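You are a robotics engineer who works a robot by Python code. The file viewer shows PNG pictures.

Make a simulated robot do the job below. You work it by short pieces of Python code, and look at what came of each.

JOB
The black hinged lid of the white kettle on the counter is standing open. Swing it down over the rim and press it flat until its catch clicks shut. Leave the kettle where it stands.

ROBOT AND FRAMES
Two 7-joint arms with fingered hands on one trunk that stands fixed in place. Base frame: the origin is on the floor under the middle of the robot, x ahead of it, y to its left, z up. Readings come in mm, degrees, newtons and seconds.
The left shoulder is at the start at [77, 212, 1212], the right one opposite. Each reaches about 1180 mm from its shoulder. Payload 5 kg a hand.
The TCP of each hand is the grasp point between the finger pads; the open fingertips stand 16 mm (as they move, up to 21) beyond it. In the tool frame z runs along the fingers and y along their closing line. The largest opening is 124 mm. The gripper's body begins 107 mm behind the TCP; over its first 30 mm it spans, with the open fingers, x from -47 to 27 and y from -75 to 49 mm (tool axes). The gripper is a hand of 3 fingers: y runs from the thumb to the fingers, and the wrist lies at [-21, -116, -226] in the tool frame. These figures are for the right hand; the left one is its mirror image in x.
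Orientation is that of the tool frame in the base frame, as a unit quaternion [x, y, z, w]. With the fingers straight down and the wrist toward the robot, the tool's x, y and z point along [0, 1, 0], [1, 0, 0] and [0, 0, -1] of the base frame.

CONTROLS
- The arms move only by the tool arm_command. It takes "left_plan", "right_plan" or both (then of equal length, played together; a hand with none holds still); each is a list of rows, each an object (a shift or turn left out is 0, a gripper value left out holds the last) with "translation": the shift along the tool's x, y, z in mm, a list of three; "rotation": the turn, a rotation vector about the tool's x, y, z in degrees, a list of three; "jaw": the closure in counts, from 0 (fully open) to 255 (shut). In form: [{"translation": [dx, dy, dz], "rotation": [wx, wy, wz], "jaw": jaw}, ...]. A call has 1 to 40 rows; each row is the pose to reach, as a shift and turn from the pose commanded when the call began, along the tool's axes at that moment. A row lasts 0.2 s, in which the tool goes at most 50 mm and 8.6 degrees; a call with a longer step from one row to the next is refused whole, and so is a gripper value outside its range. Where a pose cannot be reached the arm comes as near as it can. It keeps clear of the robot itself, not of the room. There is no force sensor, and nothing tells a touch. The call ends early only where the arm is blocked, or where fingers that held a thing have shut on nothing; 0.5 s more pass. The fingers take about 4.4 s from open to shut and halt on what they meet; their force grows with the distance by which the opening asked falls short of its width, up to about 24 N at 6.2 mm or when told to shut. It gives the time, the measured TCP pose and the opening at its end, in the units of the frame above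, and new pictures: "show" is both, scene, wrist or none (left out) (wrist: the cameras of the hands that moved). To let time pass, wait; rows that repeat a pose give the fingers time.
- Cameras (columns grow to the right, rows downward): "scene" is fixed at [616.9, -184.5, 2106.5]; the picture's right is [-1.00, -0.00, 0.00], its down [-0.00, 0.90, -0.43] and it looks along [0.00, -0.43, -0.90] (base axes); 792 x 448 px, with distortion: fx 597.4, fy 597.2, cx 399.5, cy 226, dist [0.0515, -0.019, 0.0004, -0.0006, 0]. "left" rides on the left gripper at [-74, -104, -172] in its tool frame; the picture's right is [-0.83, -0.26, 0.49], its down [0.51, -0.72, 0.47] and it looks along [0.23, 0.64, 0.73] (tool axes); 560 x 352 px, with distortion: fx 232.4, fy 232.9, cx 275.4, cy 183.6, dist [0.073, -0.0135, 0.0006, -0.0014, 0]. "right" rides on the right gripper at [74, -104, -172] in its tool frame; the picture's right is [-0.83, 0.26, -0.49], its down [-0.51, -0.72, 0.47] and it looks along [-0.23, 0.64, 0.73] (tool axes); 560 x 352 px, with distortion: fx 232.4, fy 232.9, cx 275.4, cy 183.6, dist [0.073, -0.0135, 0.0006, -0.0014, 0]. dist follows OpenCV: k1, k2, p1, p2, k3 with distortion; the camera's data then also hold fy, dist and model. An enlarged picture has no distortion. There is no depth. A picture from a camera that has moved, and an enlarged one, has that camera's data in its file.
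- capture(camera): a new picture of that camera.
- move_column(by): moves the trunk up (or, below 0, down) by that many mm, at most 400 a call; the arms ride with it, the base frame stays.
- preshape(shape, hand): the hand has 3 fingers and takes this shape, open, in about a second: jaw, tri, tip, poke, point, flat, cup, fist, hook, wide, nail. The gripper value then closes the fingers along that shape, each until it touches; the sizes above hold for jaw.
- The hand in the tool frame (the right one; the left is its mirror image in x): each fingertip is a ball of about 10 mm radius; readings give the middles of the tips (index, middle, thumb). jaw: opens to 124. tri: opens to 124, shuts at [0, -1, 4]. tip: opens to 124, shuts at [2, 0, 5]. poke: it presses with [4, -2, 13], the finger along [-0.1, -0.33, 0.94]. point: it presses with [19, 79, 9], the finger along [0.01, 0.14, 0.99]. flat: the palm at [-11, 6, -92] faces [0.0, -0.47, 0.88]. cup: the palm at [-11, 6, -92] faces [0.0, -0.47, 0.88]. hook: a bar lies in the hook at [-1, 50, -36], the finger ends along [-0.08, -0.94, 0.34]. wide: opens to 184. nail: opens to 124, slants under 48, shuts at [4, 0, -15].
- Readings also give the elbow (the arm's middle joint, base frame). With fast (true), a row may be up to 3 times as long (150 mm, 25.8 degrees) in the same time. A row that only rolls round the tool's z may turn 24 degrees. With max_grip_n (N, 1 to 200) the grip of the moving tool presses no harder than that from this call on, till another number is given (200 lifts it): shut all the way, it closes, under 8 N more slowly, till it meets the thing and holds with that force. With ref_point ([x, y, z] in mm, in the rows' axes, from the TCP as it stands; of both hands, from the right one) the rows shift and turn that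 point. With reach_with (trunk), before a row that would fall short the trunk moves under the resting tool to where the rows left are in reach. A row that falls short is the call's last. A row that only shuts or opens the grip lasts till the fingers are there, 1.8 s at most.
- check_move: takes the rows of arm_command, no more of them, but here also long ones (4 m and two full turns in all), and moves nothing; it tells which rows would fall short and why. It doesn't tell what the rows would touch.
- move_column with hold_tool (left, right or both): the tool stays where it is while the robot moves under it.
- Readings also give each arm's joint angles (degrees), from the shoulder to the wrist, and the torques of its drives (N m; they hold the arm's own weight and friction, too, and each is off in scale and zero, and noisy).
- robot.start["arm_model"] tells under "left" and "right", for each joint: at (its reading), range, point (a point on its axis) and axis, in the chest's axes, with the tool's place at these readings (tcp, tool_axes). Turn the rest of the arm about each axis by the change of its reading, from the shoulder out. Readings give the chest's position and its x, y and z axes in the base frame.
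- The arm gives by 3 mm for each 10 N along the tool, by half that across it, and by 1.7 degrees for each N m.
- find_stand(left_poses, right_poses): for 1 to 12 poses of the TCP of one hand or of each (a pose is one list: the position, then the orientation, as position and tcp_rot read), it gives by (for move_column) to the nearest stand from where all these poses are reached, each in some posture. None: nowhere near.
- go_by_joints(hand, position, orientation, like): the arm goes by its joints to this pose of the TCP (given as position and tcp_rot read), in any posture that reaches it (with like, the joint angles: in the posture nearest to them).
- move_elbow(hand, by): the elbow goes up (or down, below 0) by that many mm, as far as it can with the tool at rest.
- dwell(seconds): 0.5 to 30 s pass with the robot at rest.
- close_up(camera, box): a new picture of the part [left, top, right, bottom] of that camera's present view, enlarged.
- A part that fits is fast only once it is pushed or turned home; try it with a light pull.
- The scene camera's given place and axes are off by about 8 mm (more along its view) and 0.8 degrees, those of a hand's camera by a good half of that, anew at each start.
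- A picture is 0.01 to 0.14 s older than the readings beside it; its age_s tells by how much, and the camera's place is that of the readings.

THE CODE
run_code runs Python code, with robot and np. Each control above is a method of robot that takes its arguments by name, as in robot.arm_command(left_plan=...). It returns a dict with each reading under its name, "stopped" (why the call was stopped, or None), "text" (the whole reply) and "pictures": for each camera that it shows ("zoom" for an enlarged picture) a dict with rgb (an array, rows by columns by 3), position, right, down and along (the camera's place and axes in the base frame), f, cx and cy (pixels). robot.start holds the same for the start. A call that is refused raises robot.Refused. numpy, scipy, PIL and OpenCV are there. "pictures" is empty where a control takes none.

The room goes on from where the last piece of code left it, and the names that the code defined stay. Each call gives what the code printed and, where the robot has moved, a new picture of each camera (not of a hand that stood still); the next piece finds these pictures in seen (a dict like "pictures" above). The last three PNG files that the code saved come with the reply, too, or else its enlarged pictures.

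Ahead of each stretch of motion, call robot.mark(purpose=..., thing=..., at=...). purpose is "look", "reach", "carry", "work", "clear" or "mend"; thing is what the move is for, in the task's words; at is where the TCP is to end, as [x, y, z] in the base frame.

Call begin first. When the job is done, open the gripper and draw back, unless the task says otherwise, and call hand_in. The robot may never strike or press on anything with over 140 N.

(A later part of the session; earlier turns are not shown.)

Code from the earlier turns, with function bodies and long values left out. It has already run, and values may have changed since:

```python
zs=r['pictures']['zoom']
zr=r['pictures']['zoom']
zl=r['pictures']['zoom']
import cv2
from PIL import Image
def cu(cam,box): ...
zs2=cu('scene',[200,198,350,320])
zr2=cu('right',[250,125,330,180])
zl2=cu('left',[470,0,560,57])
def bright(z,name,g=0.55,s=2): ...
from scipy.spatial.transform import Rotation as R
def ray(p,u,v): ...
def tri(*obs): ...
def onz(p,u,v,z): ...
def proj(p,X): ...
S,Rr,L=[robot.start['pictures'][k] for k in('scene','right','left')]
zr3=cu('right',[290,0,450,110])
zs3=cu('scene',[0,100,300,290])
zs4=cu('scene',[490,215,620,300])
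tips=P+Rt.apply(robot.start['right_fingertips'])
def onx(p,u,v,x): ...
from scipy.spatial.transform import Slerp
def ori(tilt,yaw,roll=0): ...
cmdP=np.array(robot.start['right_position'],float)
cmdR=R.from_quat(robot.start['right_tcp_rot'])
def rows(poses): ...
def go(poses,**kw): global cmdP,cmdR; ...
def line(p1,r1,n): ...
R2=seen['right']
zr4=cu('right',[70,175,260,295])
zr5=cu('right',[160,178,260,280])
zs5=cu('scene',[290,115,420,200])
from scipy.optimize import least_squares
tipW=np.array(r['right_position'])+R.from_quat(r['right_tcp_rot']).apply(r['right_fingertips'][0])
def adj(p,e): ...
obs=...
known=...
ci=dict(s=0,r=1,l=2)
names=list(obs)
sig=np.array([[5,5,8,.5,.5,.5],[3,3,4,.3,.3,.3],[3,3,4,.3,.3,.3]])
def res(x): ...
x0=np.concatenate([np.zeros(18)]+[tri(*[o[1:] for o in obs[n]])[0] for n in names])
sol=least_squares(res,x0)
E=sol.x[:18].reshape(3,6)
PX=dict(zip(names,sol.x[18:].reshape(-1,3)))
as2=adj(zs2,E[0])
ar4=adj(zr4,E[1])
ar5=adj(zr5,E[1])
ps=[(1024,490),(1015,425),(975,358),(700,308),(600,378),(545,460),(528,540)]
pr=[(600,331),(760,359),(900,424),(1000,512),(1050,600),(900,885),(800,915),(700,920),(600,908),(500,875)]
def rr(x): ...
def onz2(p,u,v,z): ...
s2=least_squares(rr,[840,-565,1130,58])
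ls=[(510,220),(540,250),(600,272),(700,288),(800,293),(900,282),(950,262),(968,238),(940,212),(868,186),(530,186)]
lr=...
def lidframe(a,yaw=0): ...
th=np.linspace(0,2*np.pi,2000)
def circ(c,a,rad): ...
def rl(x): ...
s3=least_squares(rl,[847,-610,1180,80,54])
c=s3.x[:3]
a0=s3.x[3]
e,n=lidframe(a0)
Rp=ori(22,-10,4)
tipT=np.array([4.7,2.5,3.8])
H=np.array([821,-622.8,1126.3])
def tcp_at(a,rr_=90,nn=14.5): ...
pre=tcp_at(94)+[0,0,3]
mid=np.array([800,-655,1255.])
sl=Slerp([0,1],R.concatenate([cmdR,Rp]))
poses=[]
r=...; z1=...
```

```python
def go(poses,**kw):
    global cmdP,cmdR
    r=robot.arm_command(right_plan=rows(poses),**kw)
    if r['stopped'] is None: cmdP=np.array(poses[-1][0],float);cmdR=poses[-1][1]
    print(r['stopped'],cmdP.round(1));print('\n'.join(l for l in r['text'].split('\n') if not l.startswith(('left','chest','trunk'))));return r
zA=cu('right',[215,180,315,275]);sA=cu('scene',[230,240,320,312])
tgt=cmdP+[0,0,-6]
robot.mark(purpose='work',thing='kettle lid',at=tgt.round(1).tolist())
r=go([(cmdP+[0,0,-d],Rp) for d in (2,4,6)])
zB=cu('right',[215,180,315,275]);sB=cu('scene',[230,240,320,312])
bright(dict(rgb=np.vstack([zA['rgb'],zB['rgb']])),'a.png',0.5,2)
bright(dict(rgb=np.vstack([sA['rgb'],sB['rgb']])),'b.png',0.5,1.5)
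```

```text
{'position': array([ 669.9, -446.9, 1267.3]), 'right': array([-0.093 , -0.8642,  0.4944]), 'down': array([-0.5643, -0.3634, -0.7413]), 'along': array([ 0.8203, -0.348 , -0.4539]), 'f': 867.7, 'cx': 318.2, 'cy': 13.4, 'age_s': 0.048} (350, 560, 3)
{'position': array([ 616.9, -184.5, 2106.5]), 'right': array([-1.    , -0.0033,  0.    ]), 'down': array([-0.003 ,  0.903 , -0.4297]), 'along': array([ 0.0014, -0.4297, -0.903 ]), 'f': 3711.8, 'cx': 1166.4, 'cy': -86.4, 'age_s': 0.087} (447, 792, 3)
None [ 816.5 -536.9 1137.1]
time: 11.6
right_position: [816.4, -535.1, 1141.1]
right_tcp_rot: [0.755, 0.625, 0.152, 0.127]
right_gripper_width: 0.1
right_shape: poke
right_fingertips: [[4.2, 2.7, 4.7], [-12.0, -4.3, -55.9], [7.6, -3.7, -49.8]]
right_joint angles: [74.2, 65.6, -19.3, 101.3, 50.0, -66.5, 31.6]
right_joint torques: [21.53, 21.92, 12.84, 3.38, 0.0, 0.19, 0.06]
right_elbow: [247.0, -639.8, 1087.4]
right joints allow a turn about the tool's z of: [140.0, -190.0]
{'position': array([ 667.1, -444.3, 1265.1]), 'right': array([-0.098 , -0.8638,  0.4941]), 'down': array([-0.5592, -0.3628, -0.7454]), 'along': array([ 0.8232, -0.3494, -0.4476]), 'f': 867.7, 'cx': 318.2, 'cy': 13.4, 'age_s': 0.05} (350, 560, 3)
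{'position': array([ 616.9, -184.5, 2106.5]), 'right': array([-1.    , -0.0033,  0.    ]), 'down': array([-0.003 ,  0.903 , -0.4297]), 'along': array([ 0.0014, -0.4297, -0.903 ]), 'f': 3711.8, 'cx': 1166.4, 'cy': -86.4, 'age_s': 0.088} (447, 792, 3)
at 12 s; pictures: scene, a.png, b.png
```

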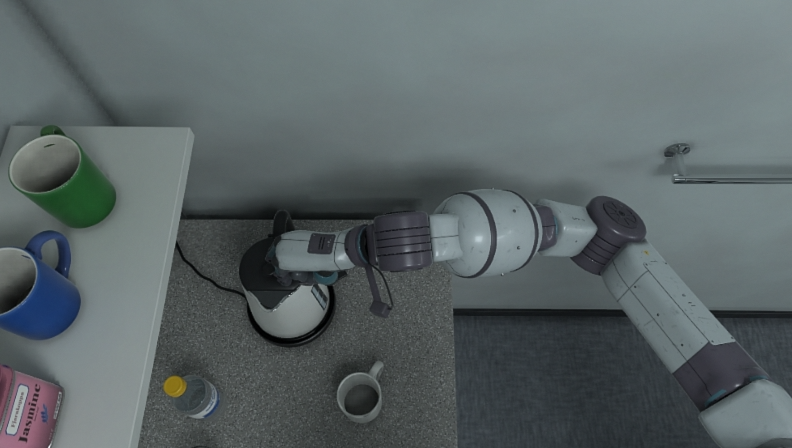

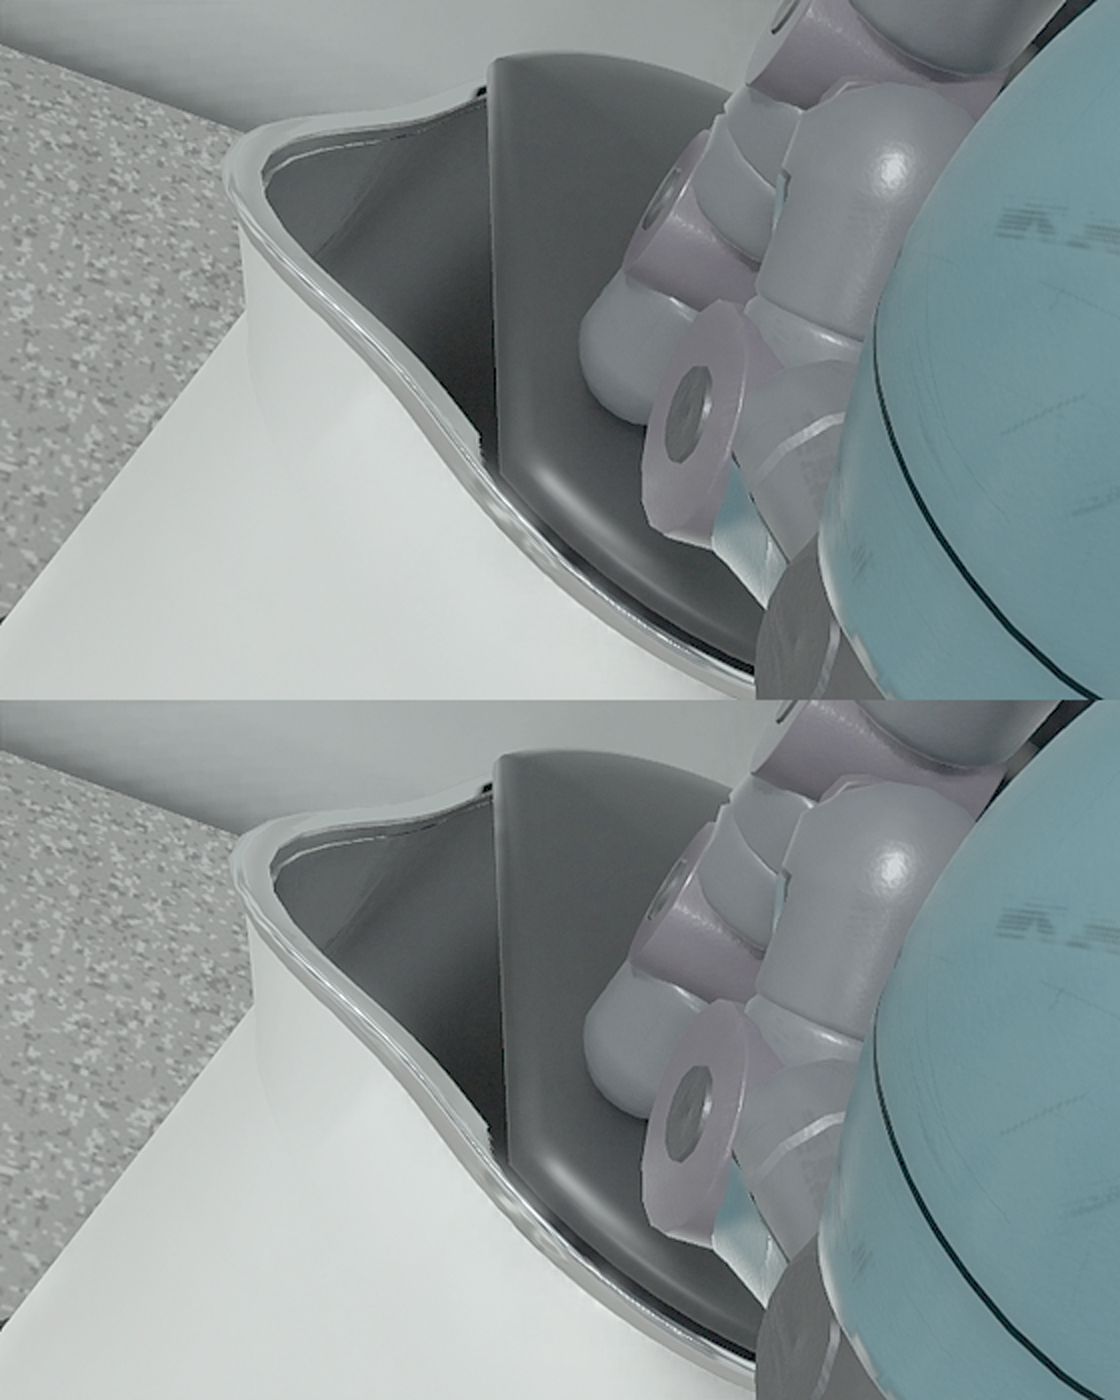

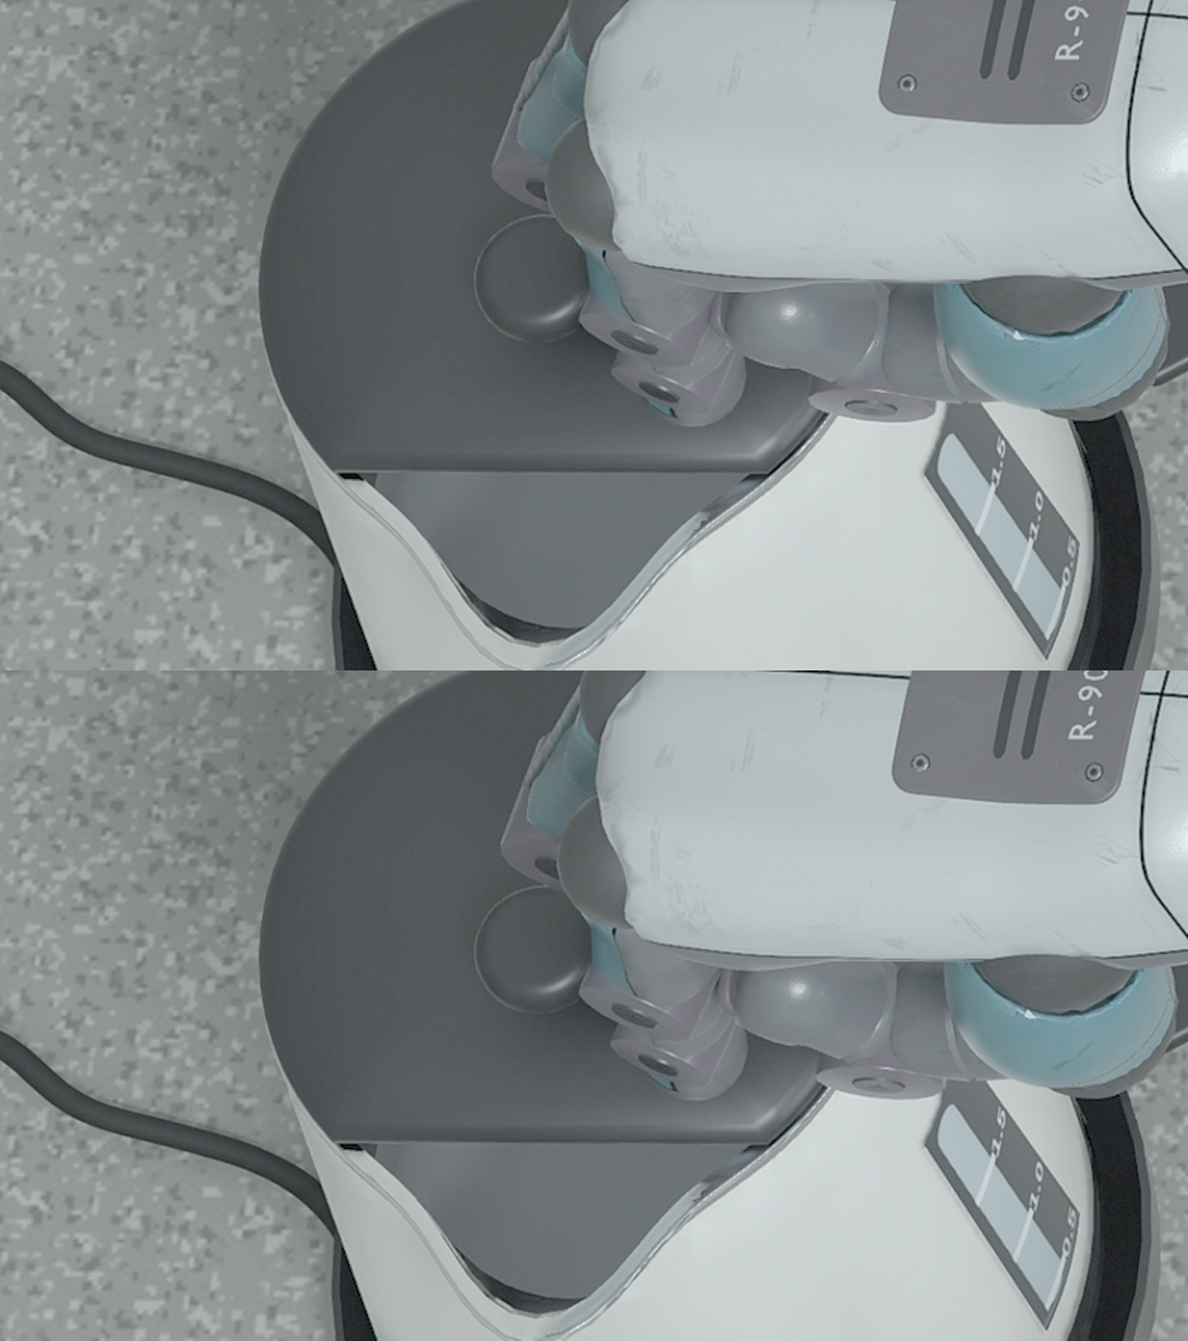

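```python
asB=adj(sB,E[0]);arB=adj(zB,E[1]);az1=adj(z1,E[0])
print('far corner',tri((asB,338/1.5,(1142-670.5)/1.5),(arB,495/2,(765-700)/2)))
print('near corner',tri((asB,768/1.5,(1144-670.5)/1.5),(arB,511/2,(1165-700)/2)))
for z in (1124,1126,1128):print('hinge end',onz(az1,538/2,313/2,z))
for x in (847,848,849):print('knob',onx(asB,537/1.5,(949-670.5)/1.5,x))
zc=cu('right',[240,222,300,275]);bright(zc,'a.png',0.45,3)
zd=cu('left',[470,0,560,57]);bright(zd,'b.png',0.45,3)
```

```text
far corner (array([ 887.9, -518.5, 1125. ]), [0.0, 0.0])
near corner (array([ 808.1, -519.2, 1123. ]), [0.1, 0.1])
hinge end [ 863.  -623.6 1124. ]
hinge end [ 862.5 -622.7 1126. ]
hinge end [ 862.  -621.8 1128. ]
knob [ 847.  -544.9 1157.1]
knob [ 848.  -546.5 1152.9]
knob [ 849.  -548.1 1148.8]
{'position': array([ 667.1, -444.3, 1265.1]), 'right': array([-0.098 , -0.8638,  0.4941]), 'down': array([-0.5592, -0.3628, -0.7454]), 'along': array([ 0.8232, -0.3494, -0.4476]), 'f': 1562.4, 'cx': 315.9, 'cy': -256.5, 'age_s': 0.05} (350, 560, 3)
{'position': array([ 488.7, -167.5, 1485.8]), 'right': array([-0.2598, -0.8315, -0.4911]), 'down': array([-0.7232,  0.5045, -0.4716]), 'along': array([ 0.64  ,  0.2326, -0.7324]), 'f': 1482.2, 'cx': -1148.6, 'cy': 1099.1, 'age_s': 0.035} (350, 560, 3)
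at 12 s; pictures: a.png, b.png
```

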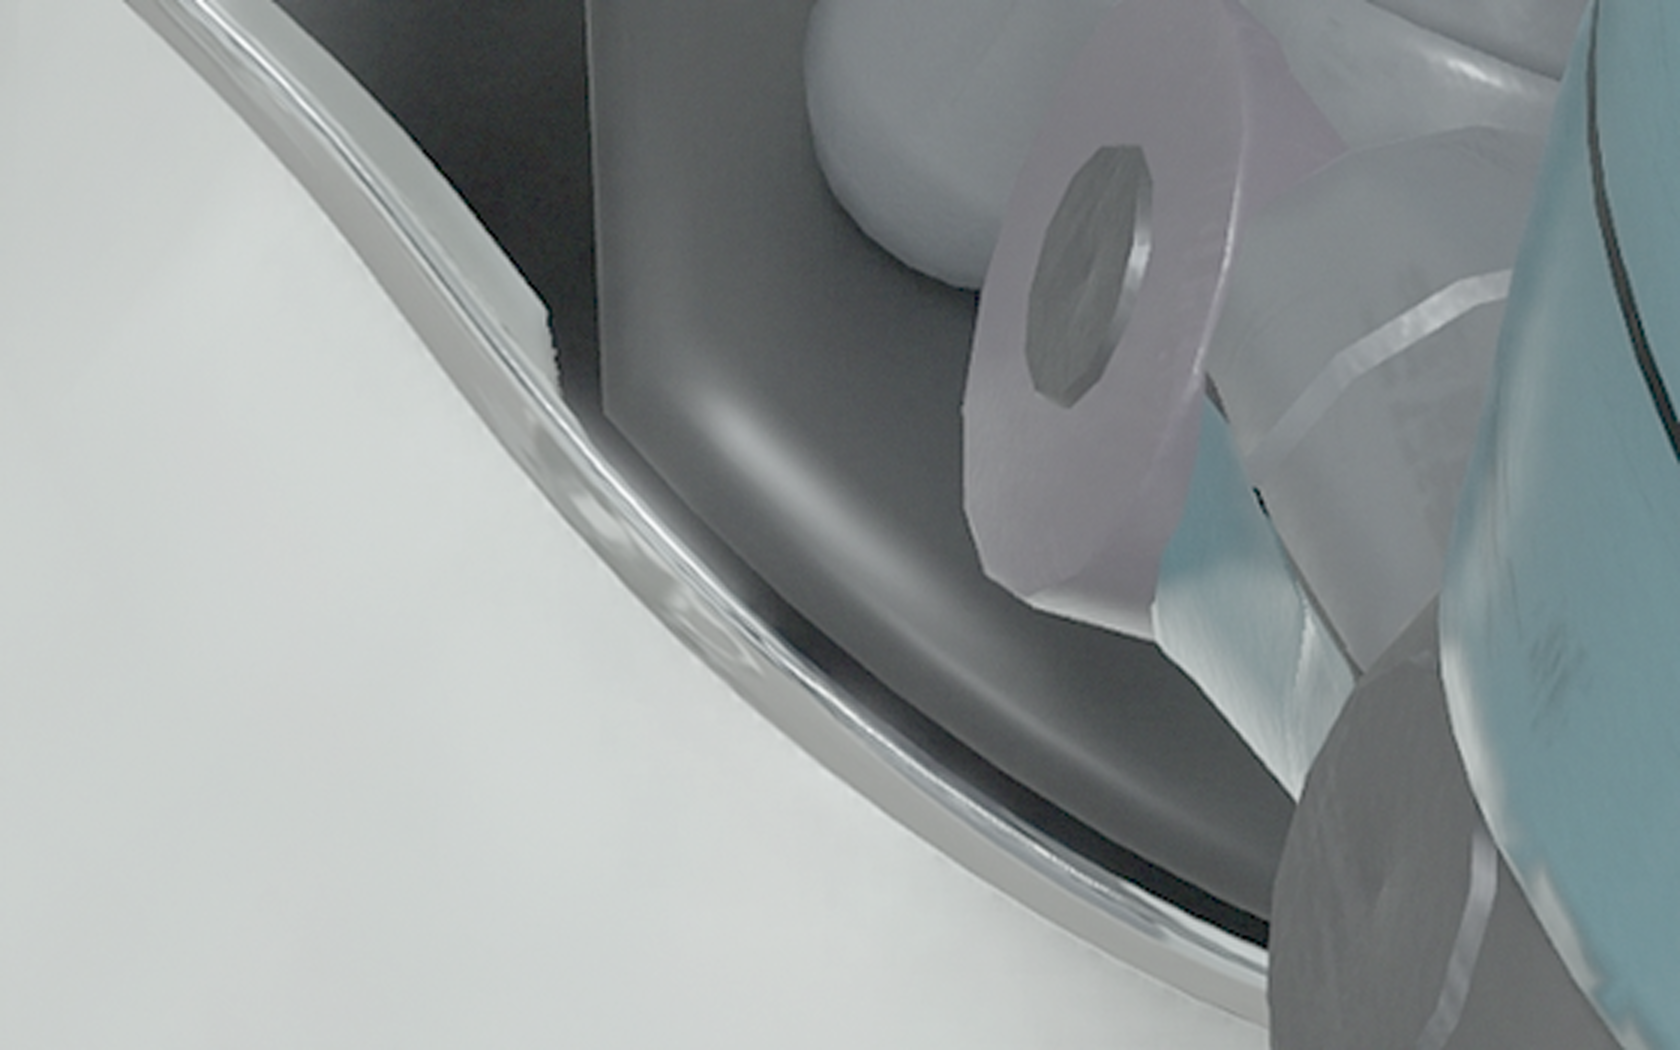

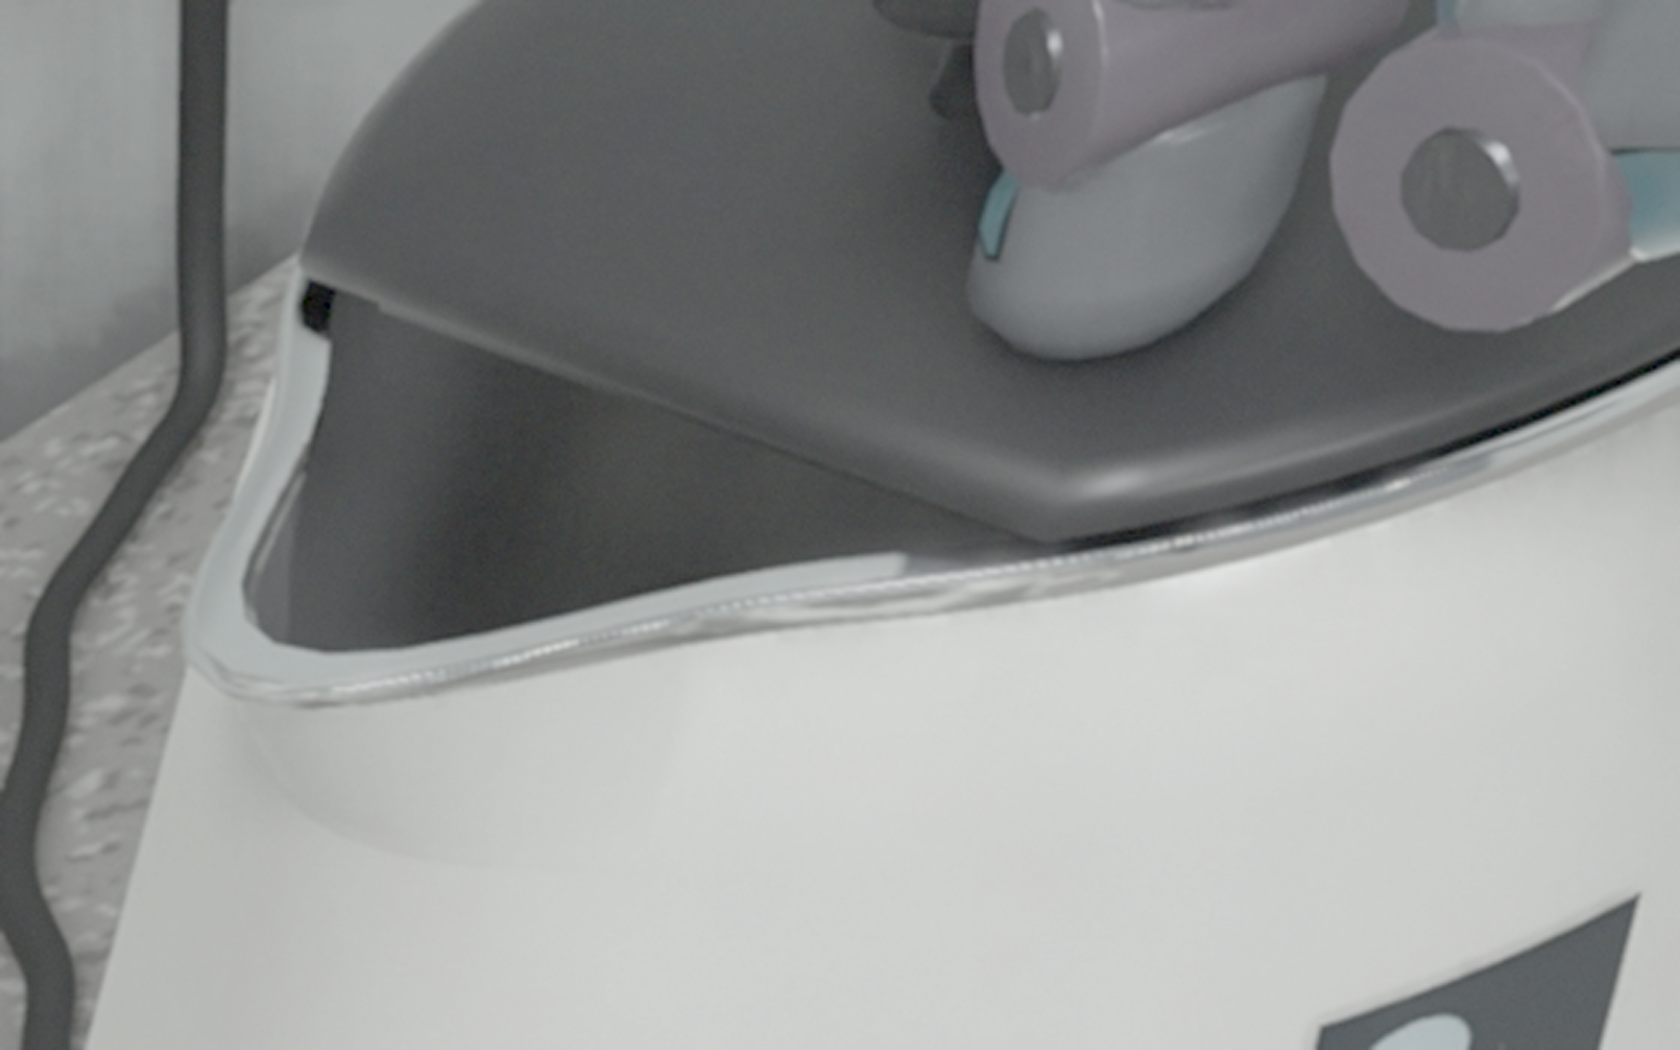

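```python
robot.mark(purpose='work',thing='kettle lid',at=(cmdP+[0,0,-6]).round(1).tolist())
r=go([(cmdP+[0,0,-d],Rp) for d in (2,4,6)])
sC=cu('scene',[230,240,320,312]);ze=cu('left',[470,0,560,57])
bright(dict(rgb=np.vstack([zd['rgb'],ze['rgb']])),'a.png',0.5,2)
bright(dict(rgb=np.vstack([sB['rgb'],sC['rgb']])),'b.png',0.5,1.5)
```

```text
None [ 816.5 -536.9 1131.1]
time: 12.7
right_position: [815.1, -535.7, 1141.0]
right_tcp_rot: [0.754, 0.625, 0.154, 0.13]
right_gripper_width: 0.1
right_shape: poke
right_fingertips: [[4.2, 2.7, 4.7], [-12.0, -4.3, -55.9], [7.6, -3.7, -49.8]]
right_joint angles: [73.5, 65.8, -19.0, 101.6, 49.8, -65.8, 31.9]
right_joint torques: [14.62, 20.69, 7.08, 1.55, 0.63, -1.51, -0.11]
right_elbow: [246.9, -644.9, 1088.3]
right joints allow a turn about the tool's z of: [140.0, -190.0]
{'position': array([ 616.9, -184.5, 2106.5]), 'right': array([-1.    , -0.0033,  0.    ]), 'down': array([-0.003 ,  0.903 , -0.4297]), 'along': array([ 0.0014, -0.4297, -0.903 ]), 'f': 3711.8, 'cx': 1166.4, 'cy': -86.4, 'age_s': 0.073} (447, 792, 3)
{'position': array([ 487.8, -166.7, 1486.3]), 'right': array([-0.2601, -0.8315, -0.491 ]), 'down': array([-0.7215,  0.5053, -0.4734]), 'along': array([ 0.6417,  0.2311, -0.7313]), 'f': 1482.2, 'cx': -1148.6, 'cy': 1099.1, 'age_s': 0.053} (350, 560, 3)
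at 13 s; pictures: scene, a.png, b.png
```

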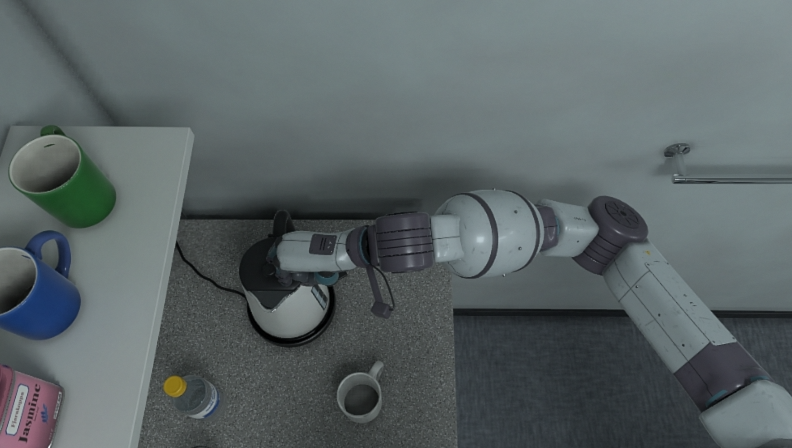

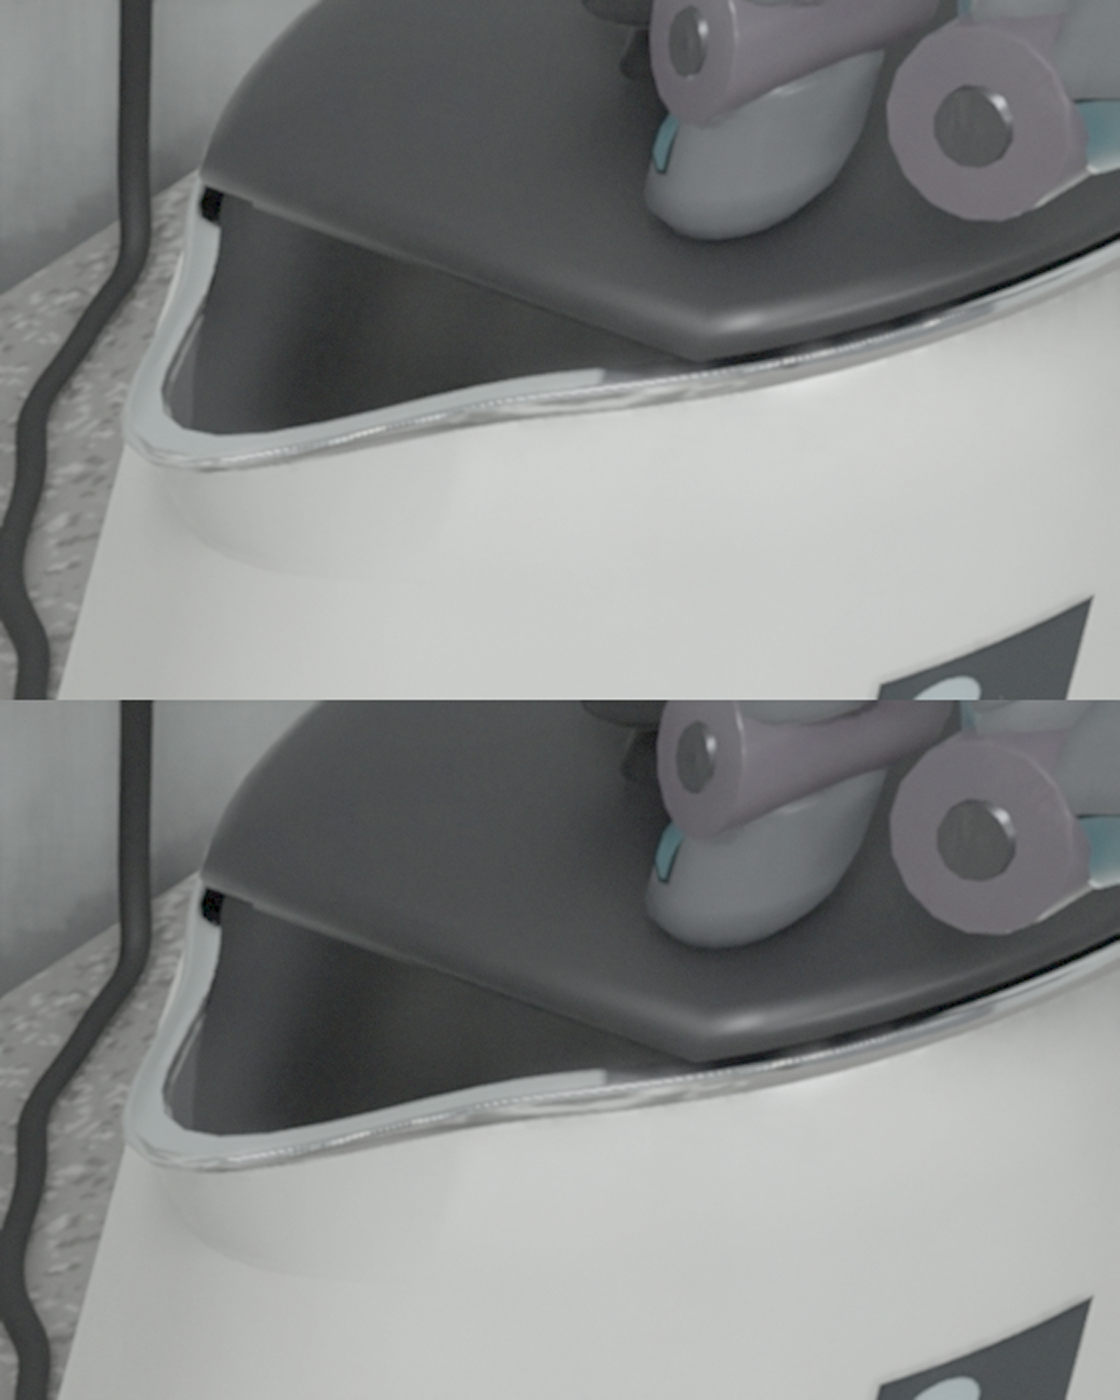

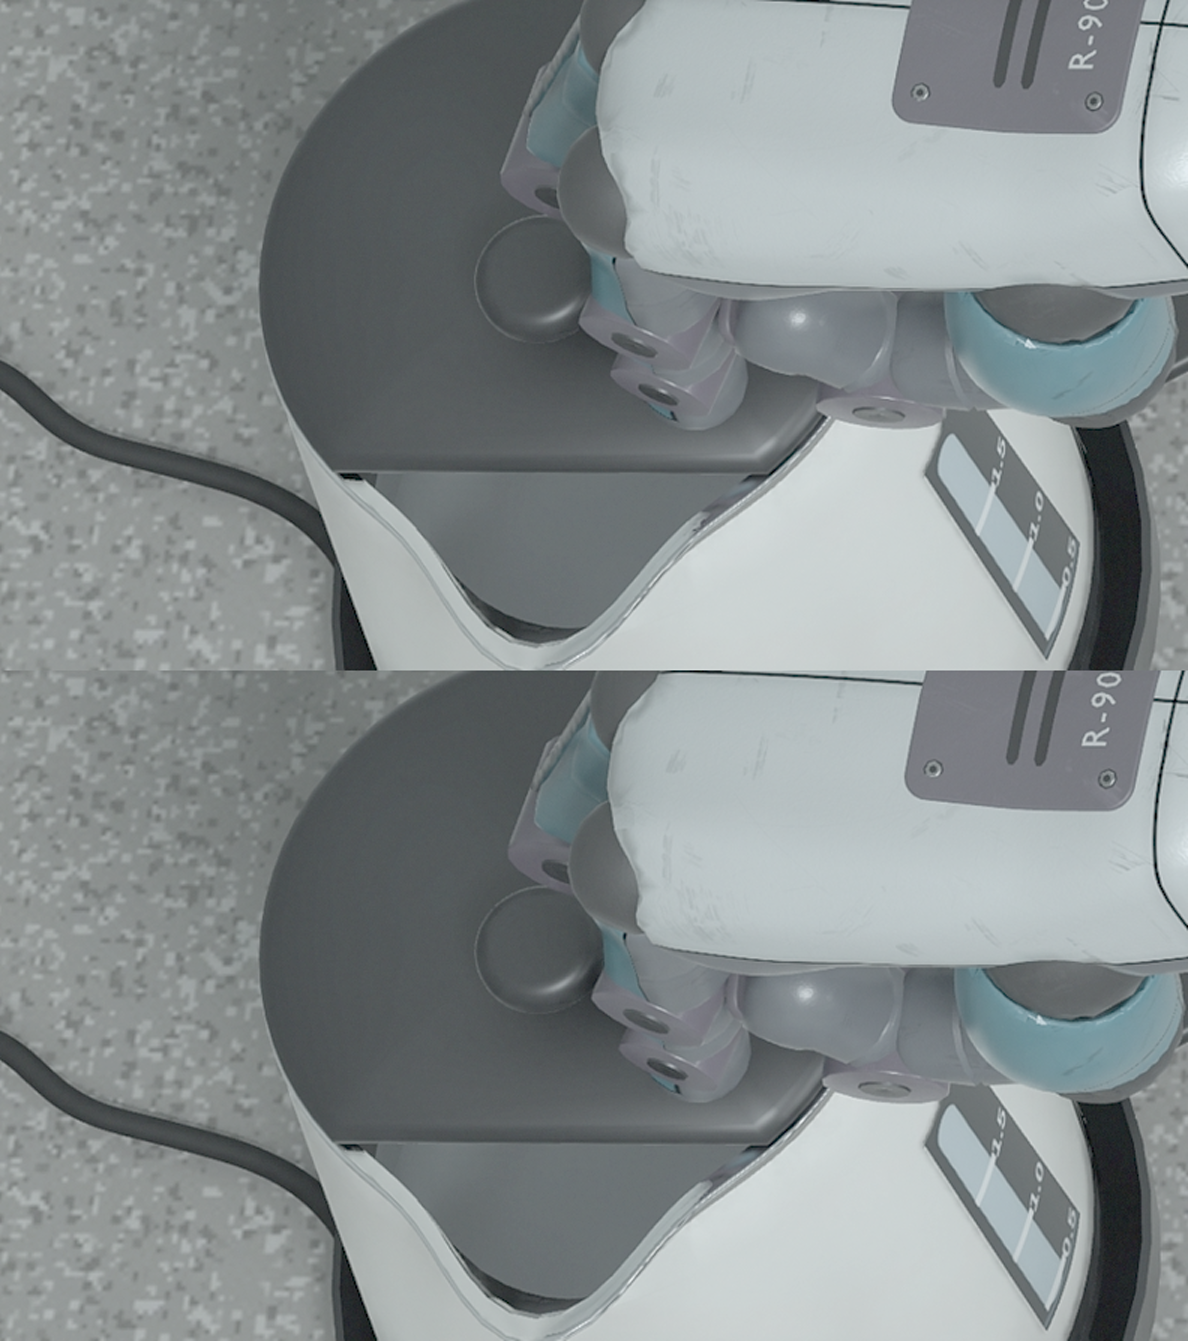

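```python
robot.mark(purpose='clear',thing='kettle lid',at=(cmdP+[0,0,45]).round(1).tolist())
r=go(line(cmdP+[0,0,45],Rp,4))
sD=cu('scene',[230,240,320,312]);zf=cu('left',[470,0,560,57])
bright(dict(rgb=np.vstack([ze['rgb'],zf['rgb']])),'a.png',0.5,2)
bright(dict(rgb=np.vstack([sC['rgb'],sD['rgb']])),'b.png',0.5,1.5)
```

```text
None [ 816.5 -536.9 1176.1]
time: 14.0
right_position: [818.4, -537.1, 1176.1]
right_tcp_rot: [0.756, 0.626, 0.149, 0.123]
right_gripper_width: 0.1
right_shape: poke
right_fingertips: [[4.7, 1.3, 4.1], [-12.0, -4.3, -55.9], [7.9, -3.9, -49.9]]
right_joint angles: [79.1, 64.3, -19.7, 99.9, 51.0, -70.7, 29.7]
right_joint torques: [29.22, 20.8, 16.79, 4.59, -0.63, 1.55, 0.18]
right_elbow: [265.7, -635.6, 1098.6]
right joints allow a turn about the tool's z of: [70.0, -190.0]
{'position': array([ 616.9, -184.5, 2106.5]), 'right': array([-1.    , -0.0033,  0.    ]), 'down': array([-0.003 ,  0.903 , -0.4297]), 'along': array([ 0.0014, -0.4297, -0.903 ]), 'f': 3711.8, 'cx': 1166.4, 'cy': -86.4, 'age_s': 0.041} (447, 792, 3)
{'position': array([ 490.2, -169.2, 1486.2]), 'right': array([-0.2608, -0.8311, -0.491 ]), 'down': array([-0.7219,  0.5057, -0.4724]), 'along': array([ 0.641 ,  0.2313, -0.732 ]), 'f': 1482.2, 'cx': -1148.6, 'cy': 1099.1, 'age_s': 0.055} (350, 560, 3)
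at 14 s; pictures: scene, right, a.png, b.png
```

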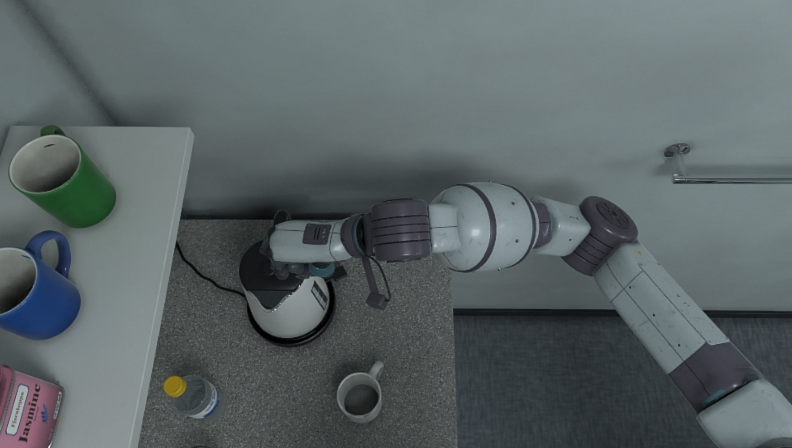

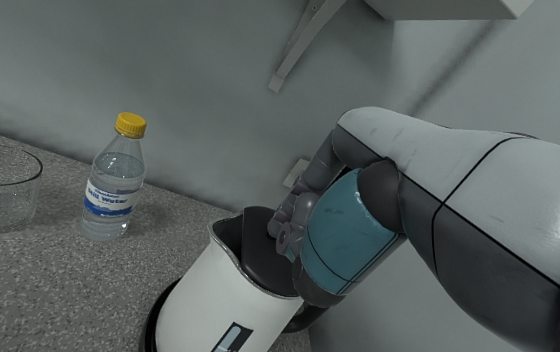

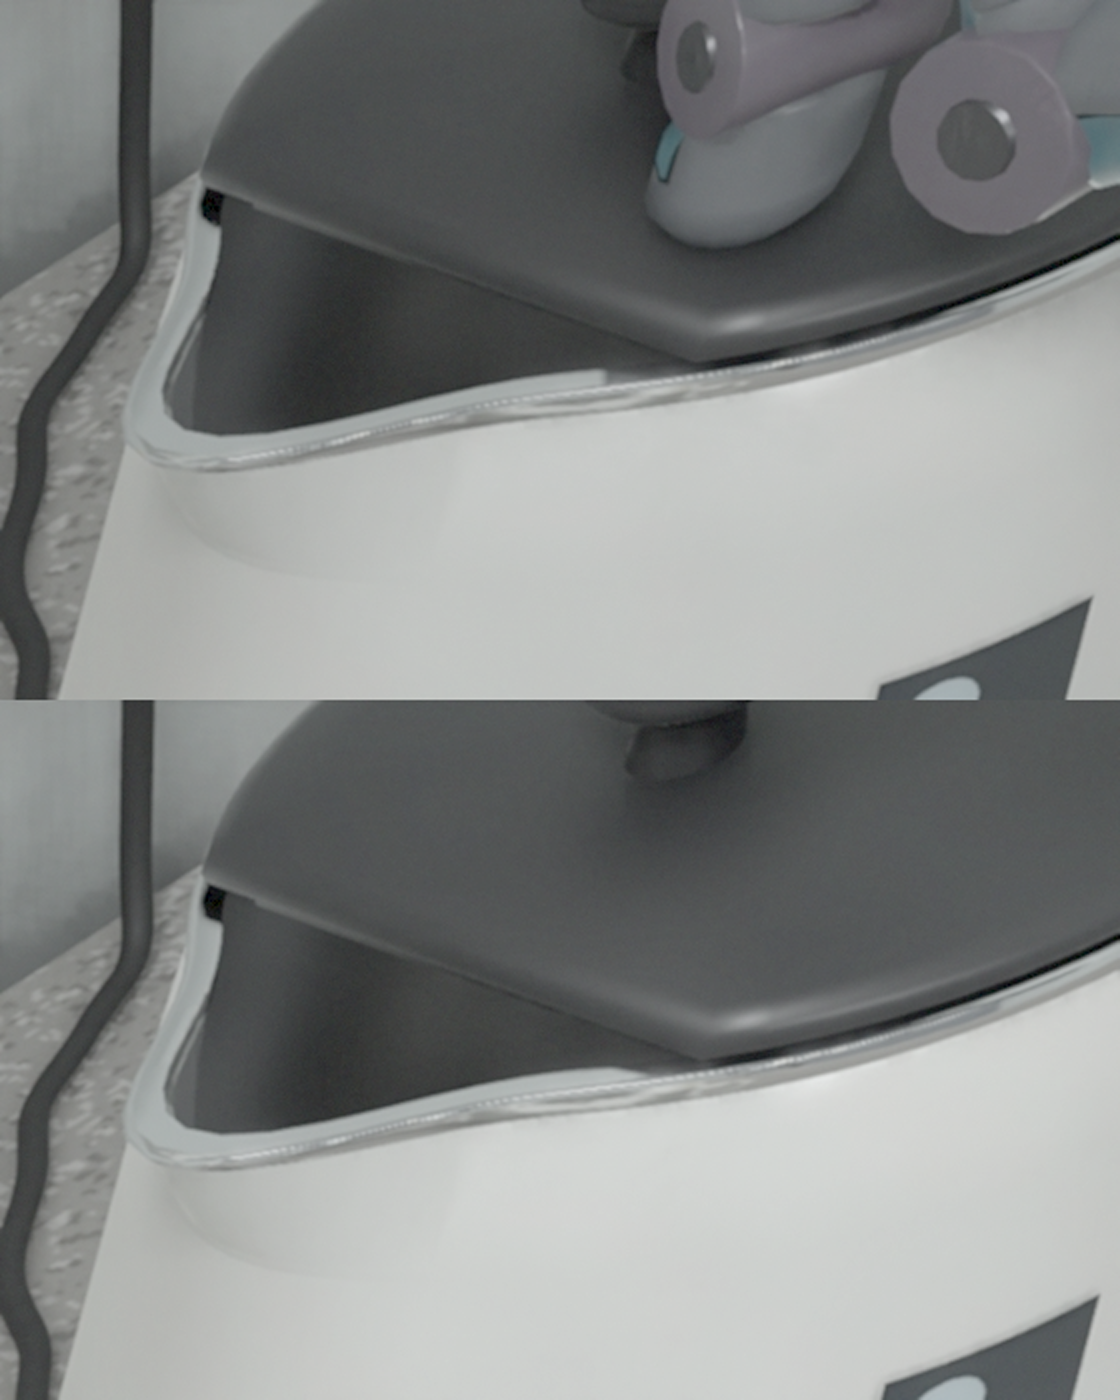

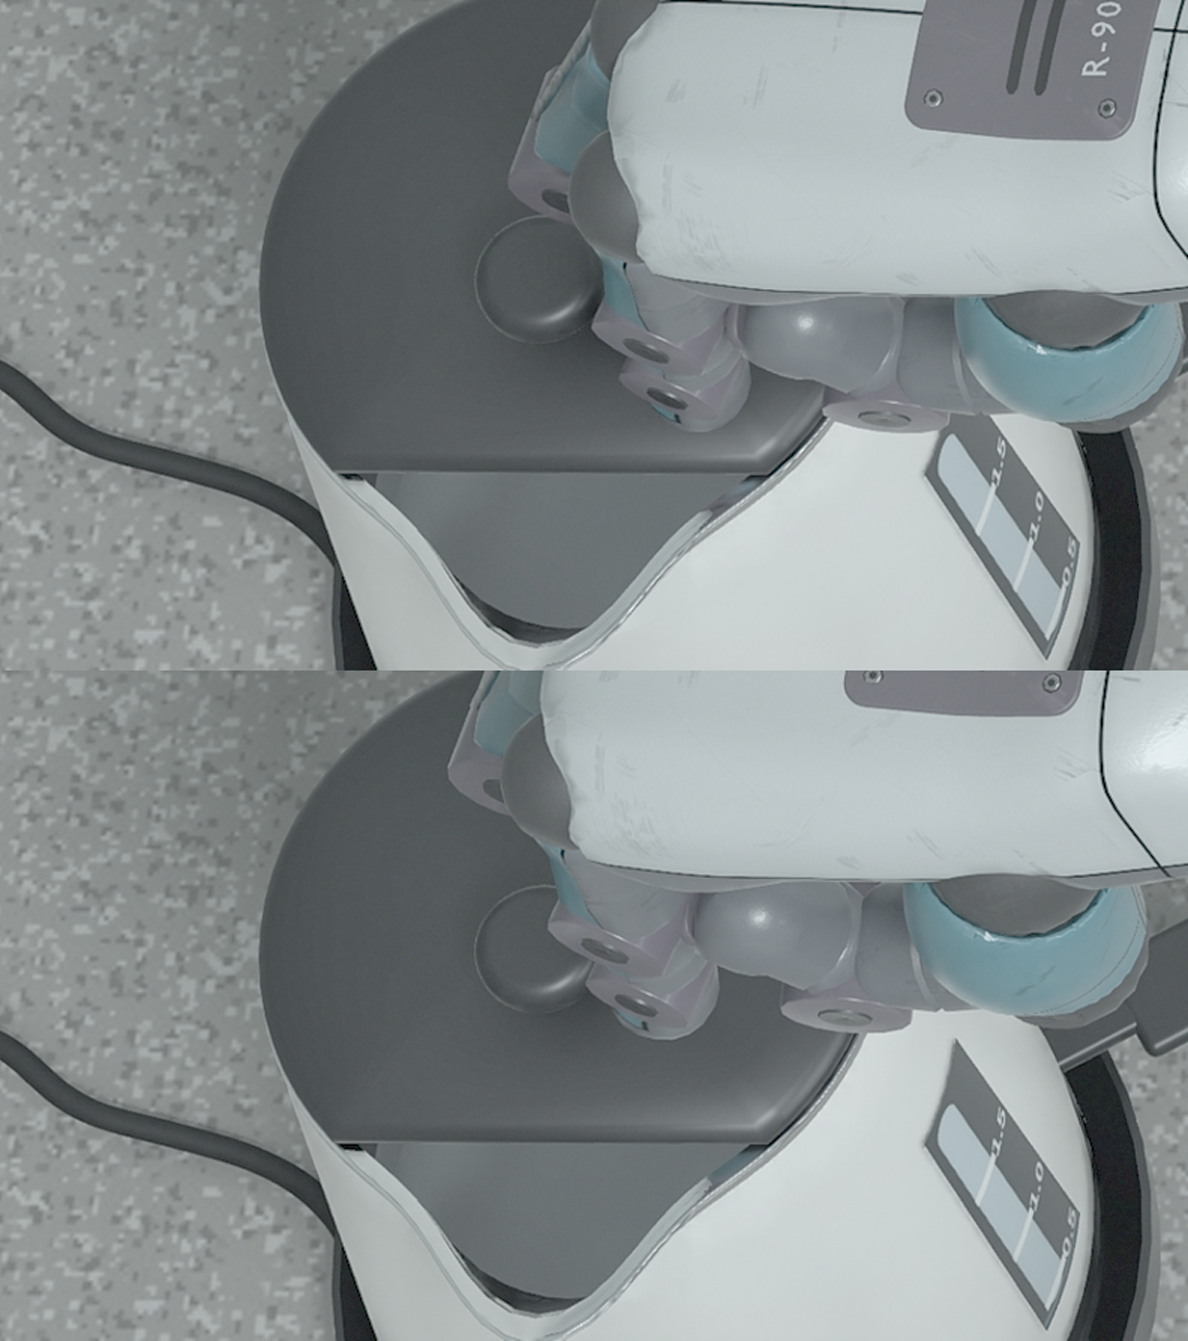

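```python
robot.mark(purpose='clear',thing='kettle lid',at=[680,-520,1290])
r=go(line([680,-520,1290],Rp,8))
r=robot.preshape(shape='jaw',hand='right');print(r['stopped'],r['right_gripper_width'])
sE=cu('scene',[190,185,410,360])
bright(dict(rgb=np.vstack([zs['rgb'],sE['rgb']])),'a.png',0.7,1.5)
p=robot.capture(camera='right')['pictures']['right'];u,v=proj(p,[848,-570,1110])[0]
zg=cu('right',[int(u-70),int(v-50),int(u+70),int(v+50)]);bright(zg,'b.png',0.5,2.5)
```

```text
None [ 680. -520. 1290.]
time: 16.1
right_position: [681.7, -519.8, 1288.8]
right_tcp_rot: [0.756, 0.625, 0.149, 0.124]
right_gripper_width: 0.1
right_shape: poke
right_fingertips: [[4.7, 1.3, 4.1], [-12.0, -4.3, -55.9], [7.9, -3.9, -49.9]]
right_joint angles: [79.0, 77.1, -10.7, 113.6, 63.9, -80.3, 35.8]
right_joint torques: [20.55, 22.3, 15.56, -0.81, -0.71, 1.5, 0.18]
right_elbow: [186.6, -676.2, 1165.4]
right joints allow a turn about the tool's z of: [50.0, -180.0]
None 115.4
{'position': array([ 616.9, -184.5, 2106.5]), 'right': array([-1.    , -0.0033,  0.    ]), 'down': array([-0.003 ,  0.903 , -0.4297]), 'along': array([ 0.0014, -0.4297, -0.903 ]), 'f': 1529.0, 'cx': 648.8, 'cy': 104.9, 'age_s': 0.061} (447, 792, 3)
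{'position': array([ 532.2, -428.5, 1415.2]), 'right': array([-0.0941, -0.8639,  0.4948]), 'down': array([-0.5637, -0.3634, -0.7417]), 'along': array([ 0.8206, -0.3487, -0.4528]), 'f': 827.2, 'cx': 389.2, 'cy': -5.0, 'age_s': 0.056} (350, 560, 3)
at 17 s; pictures: scene, right, a.png, b.png
```

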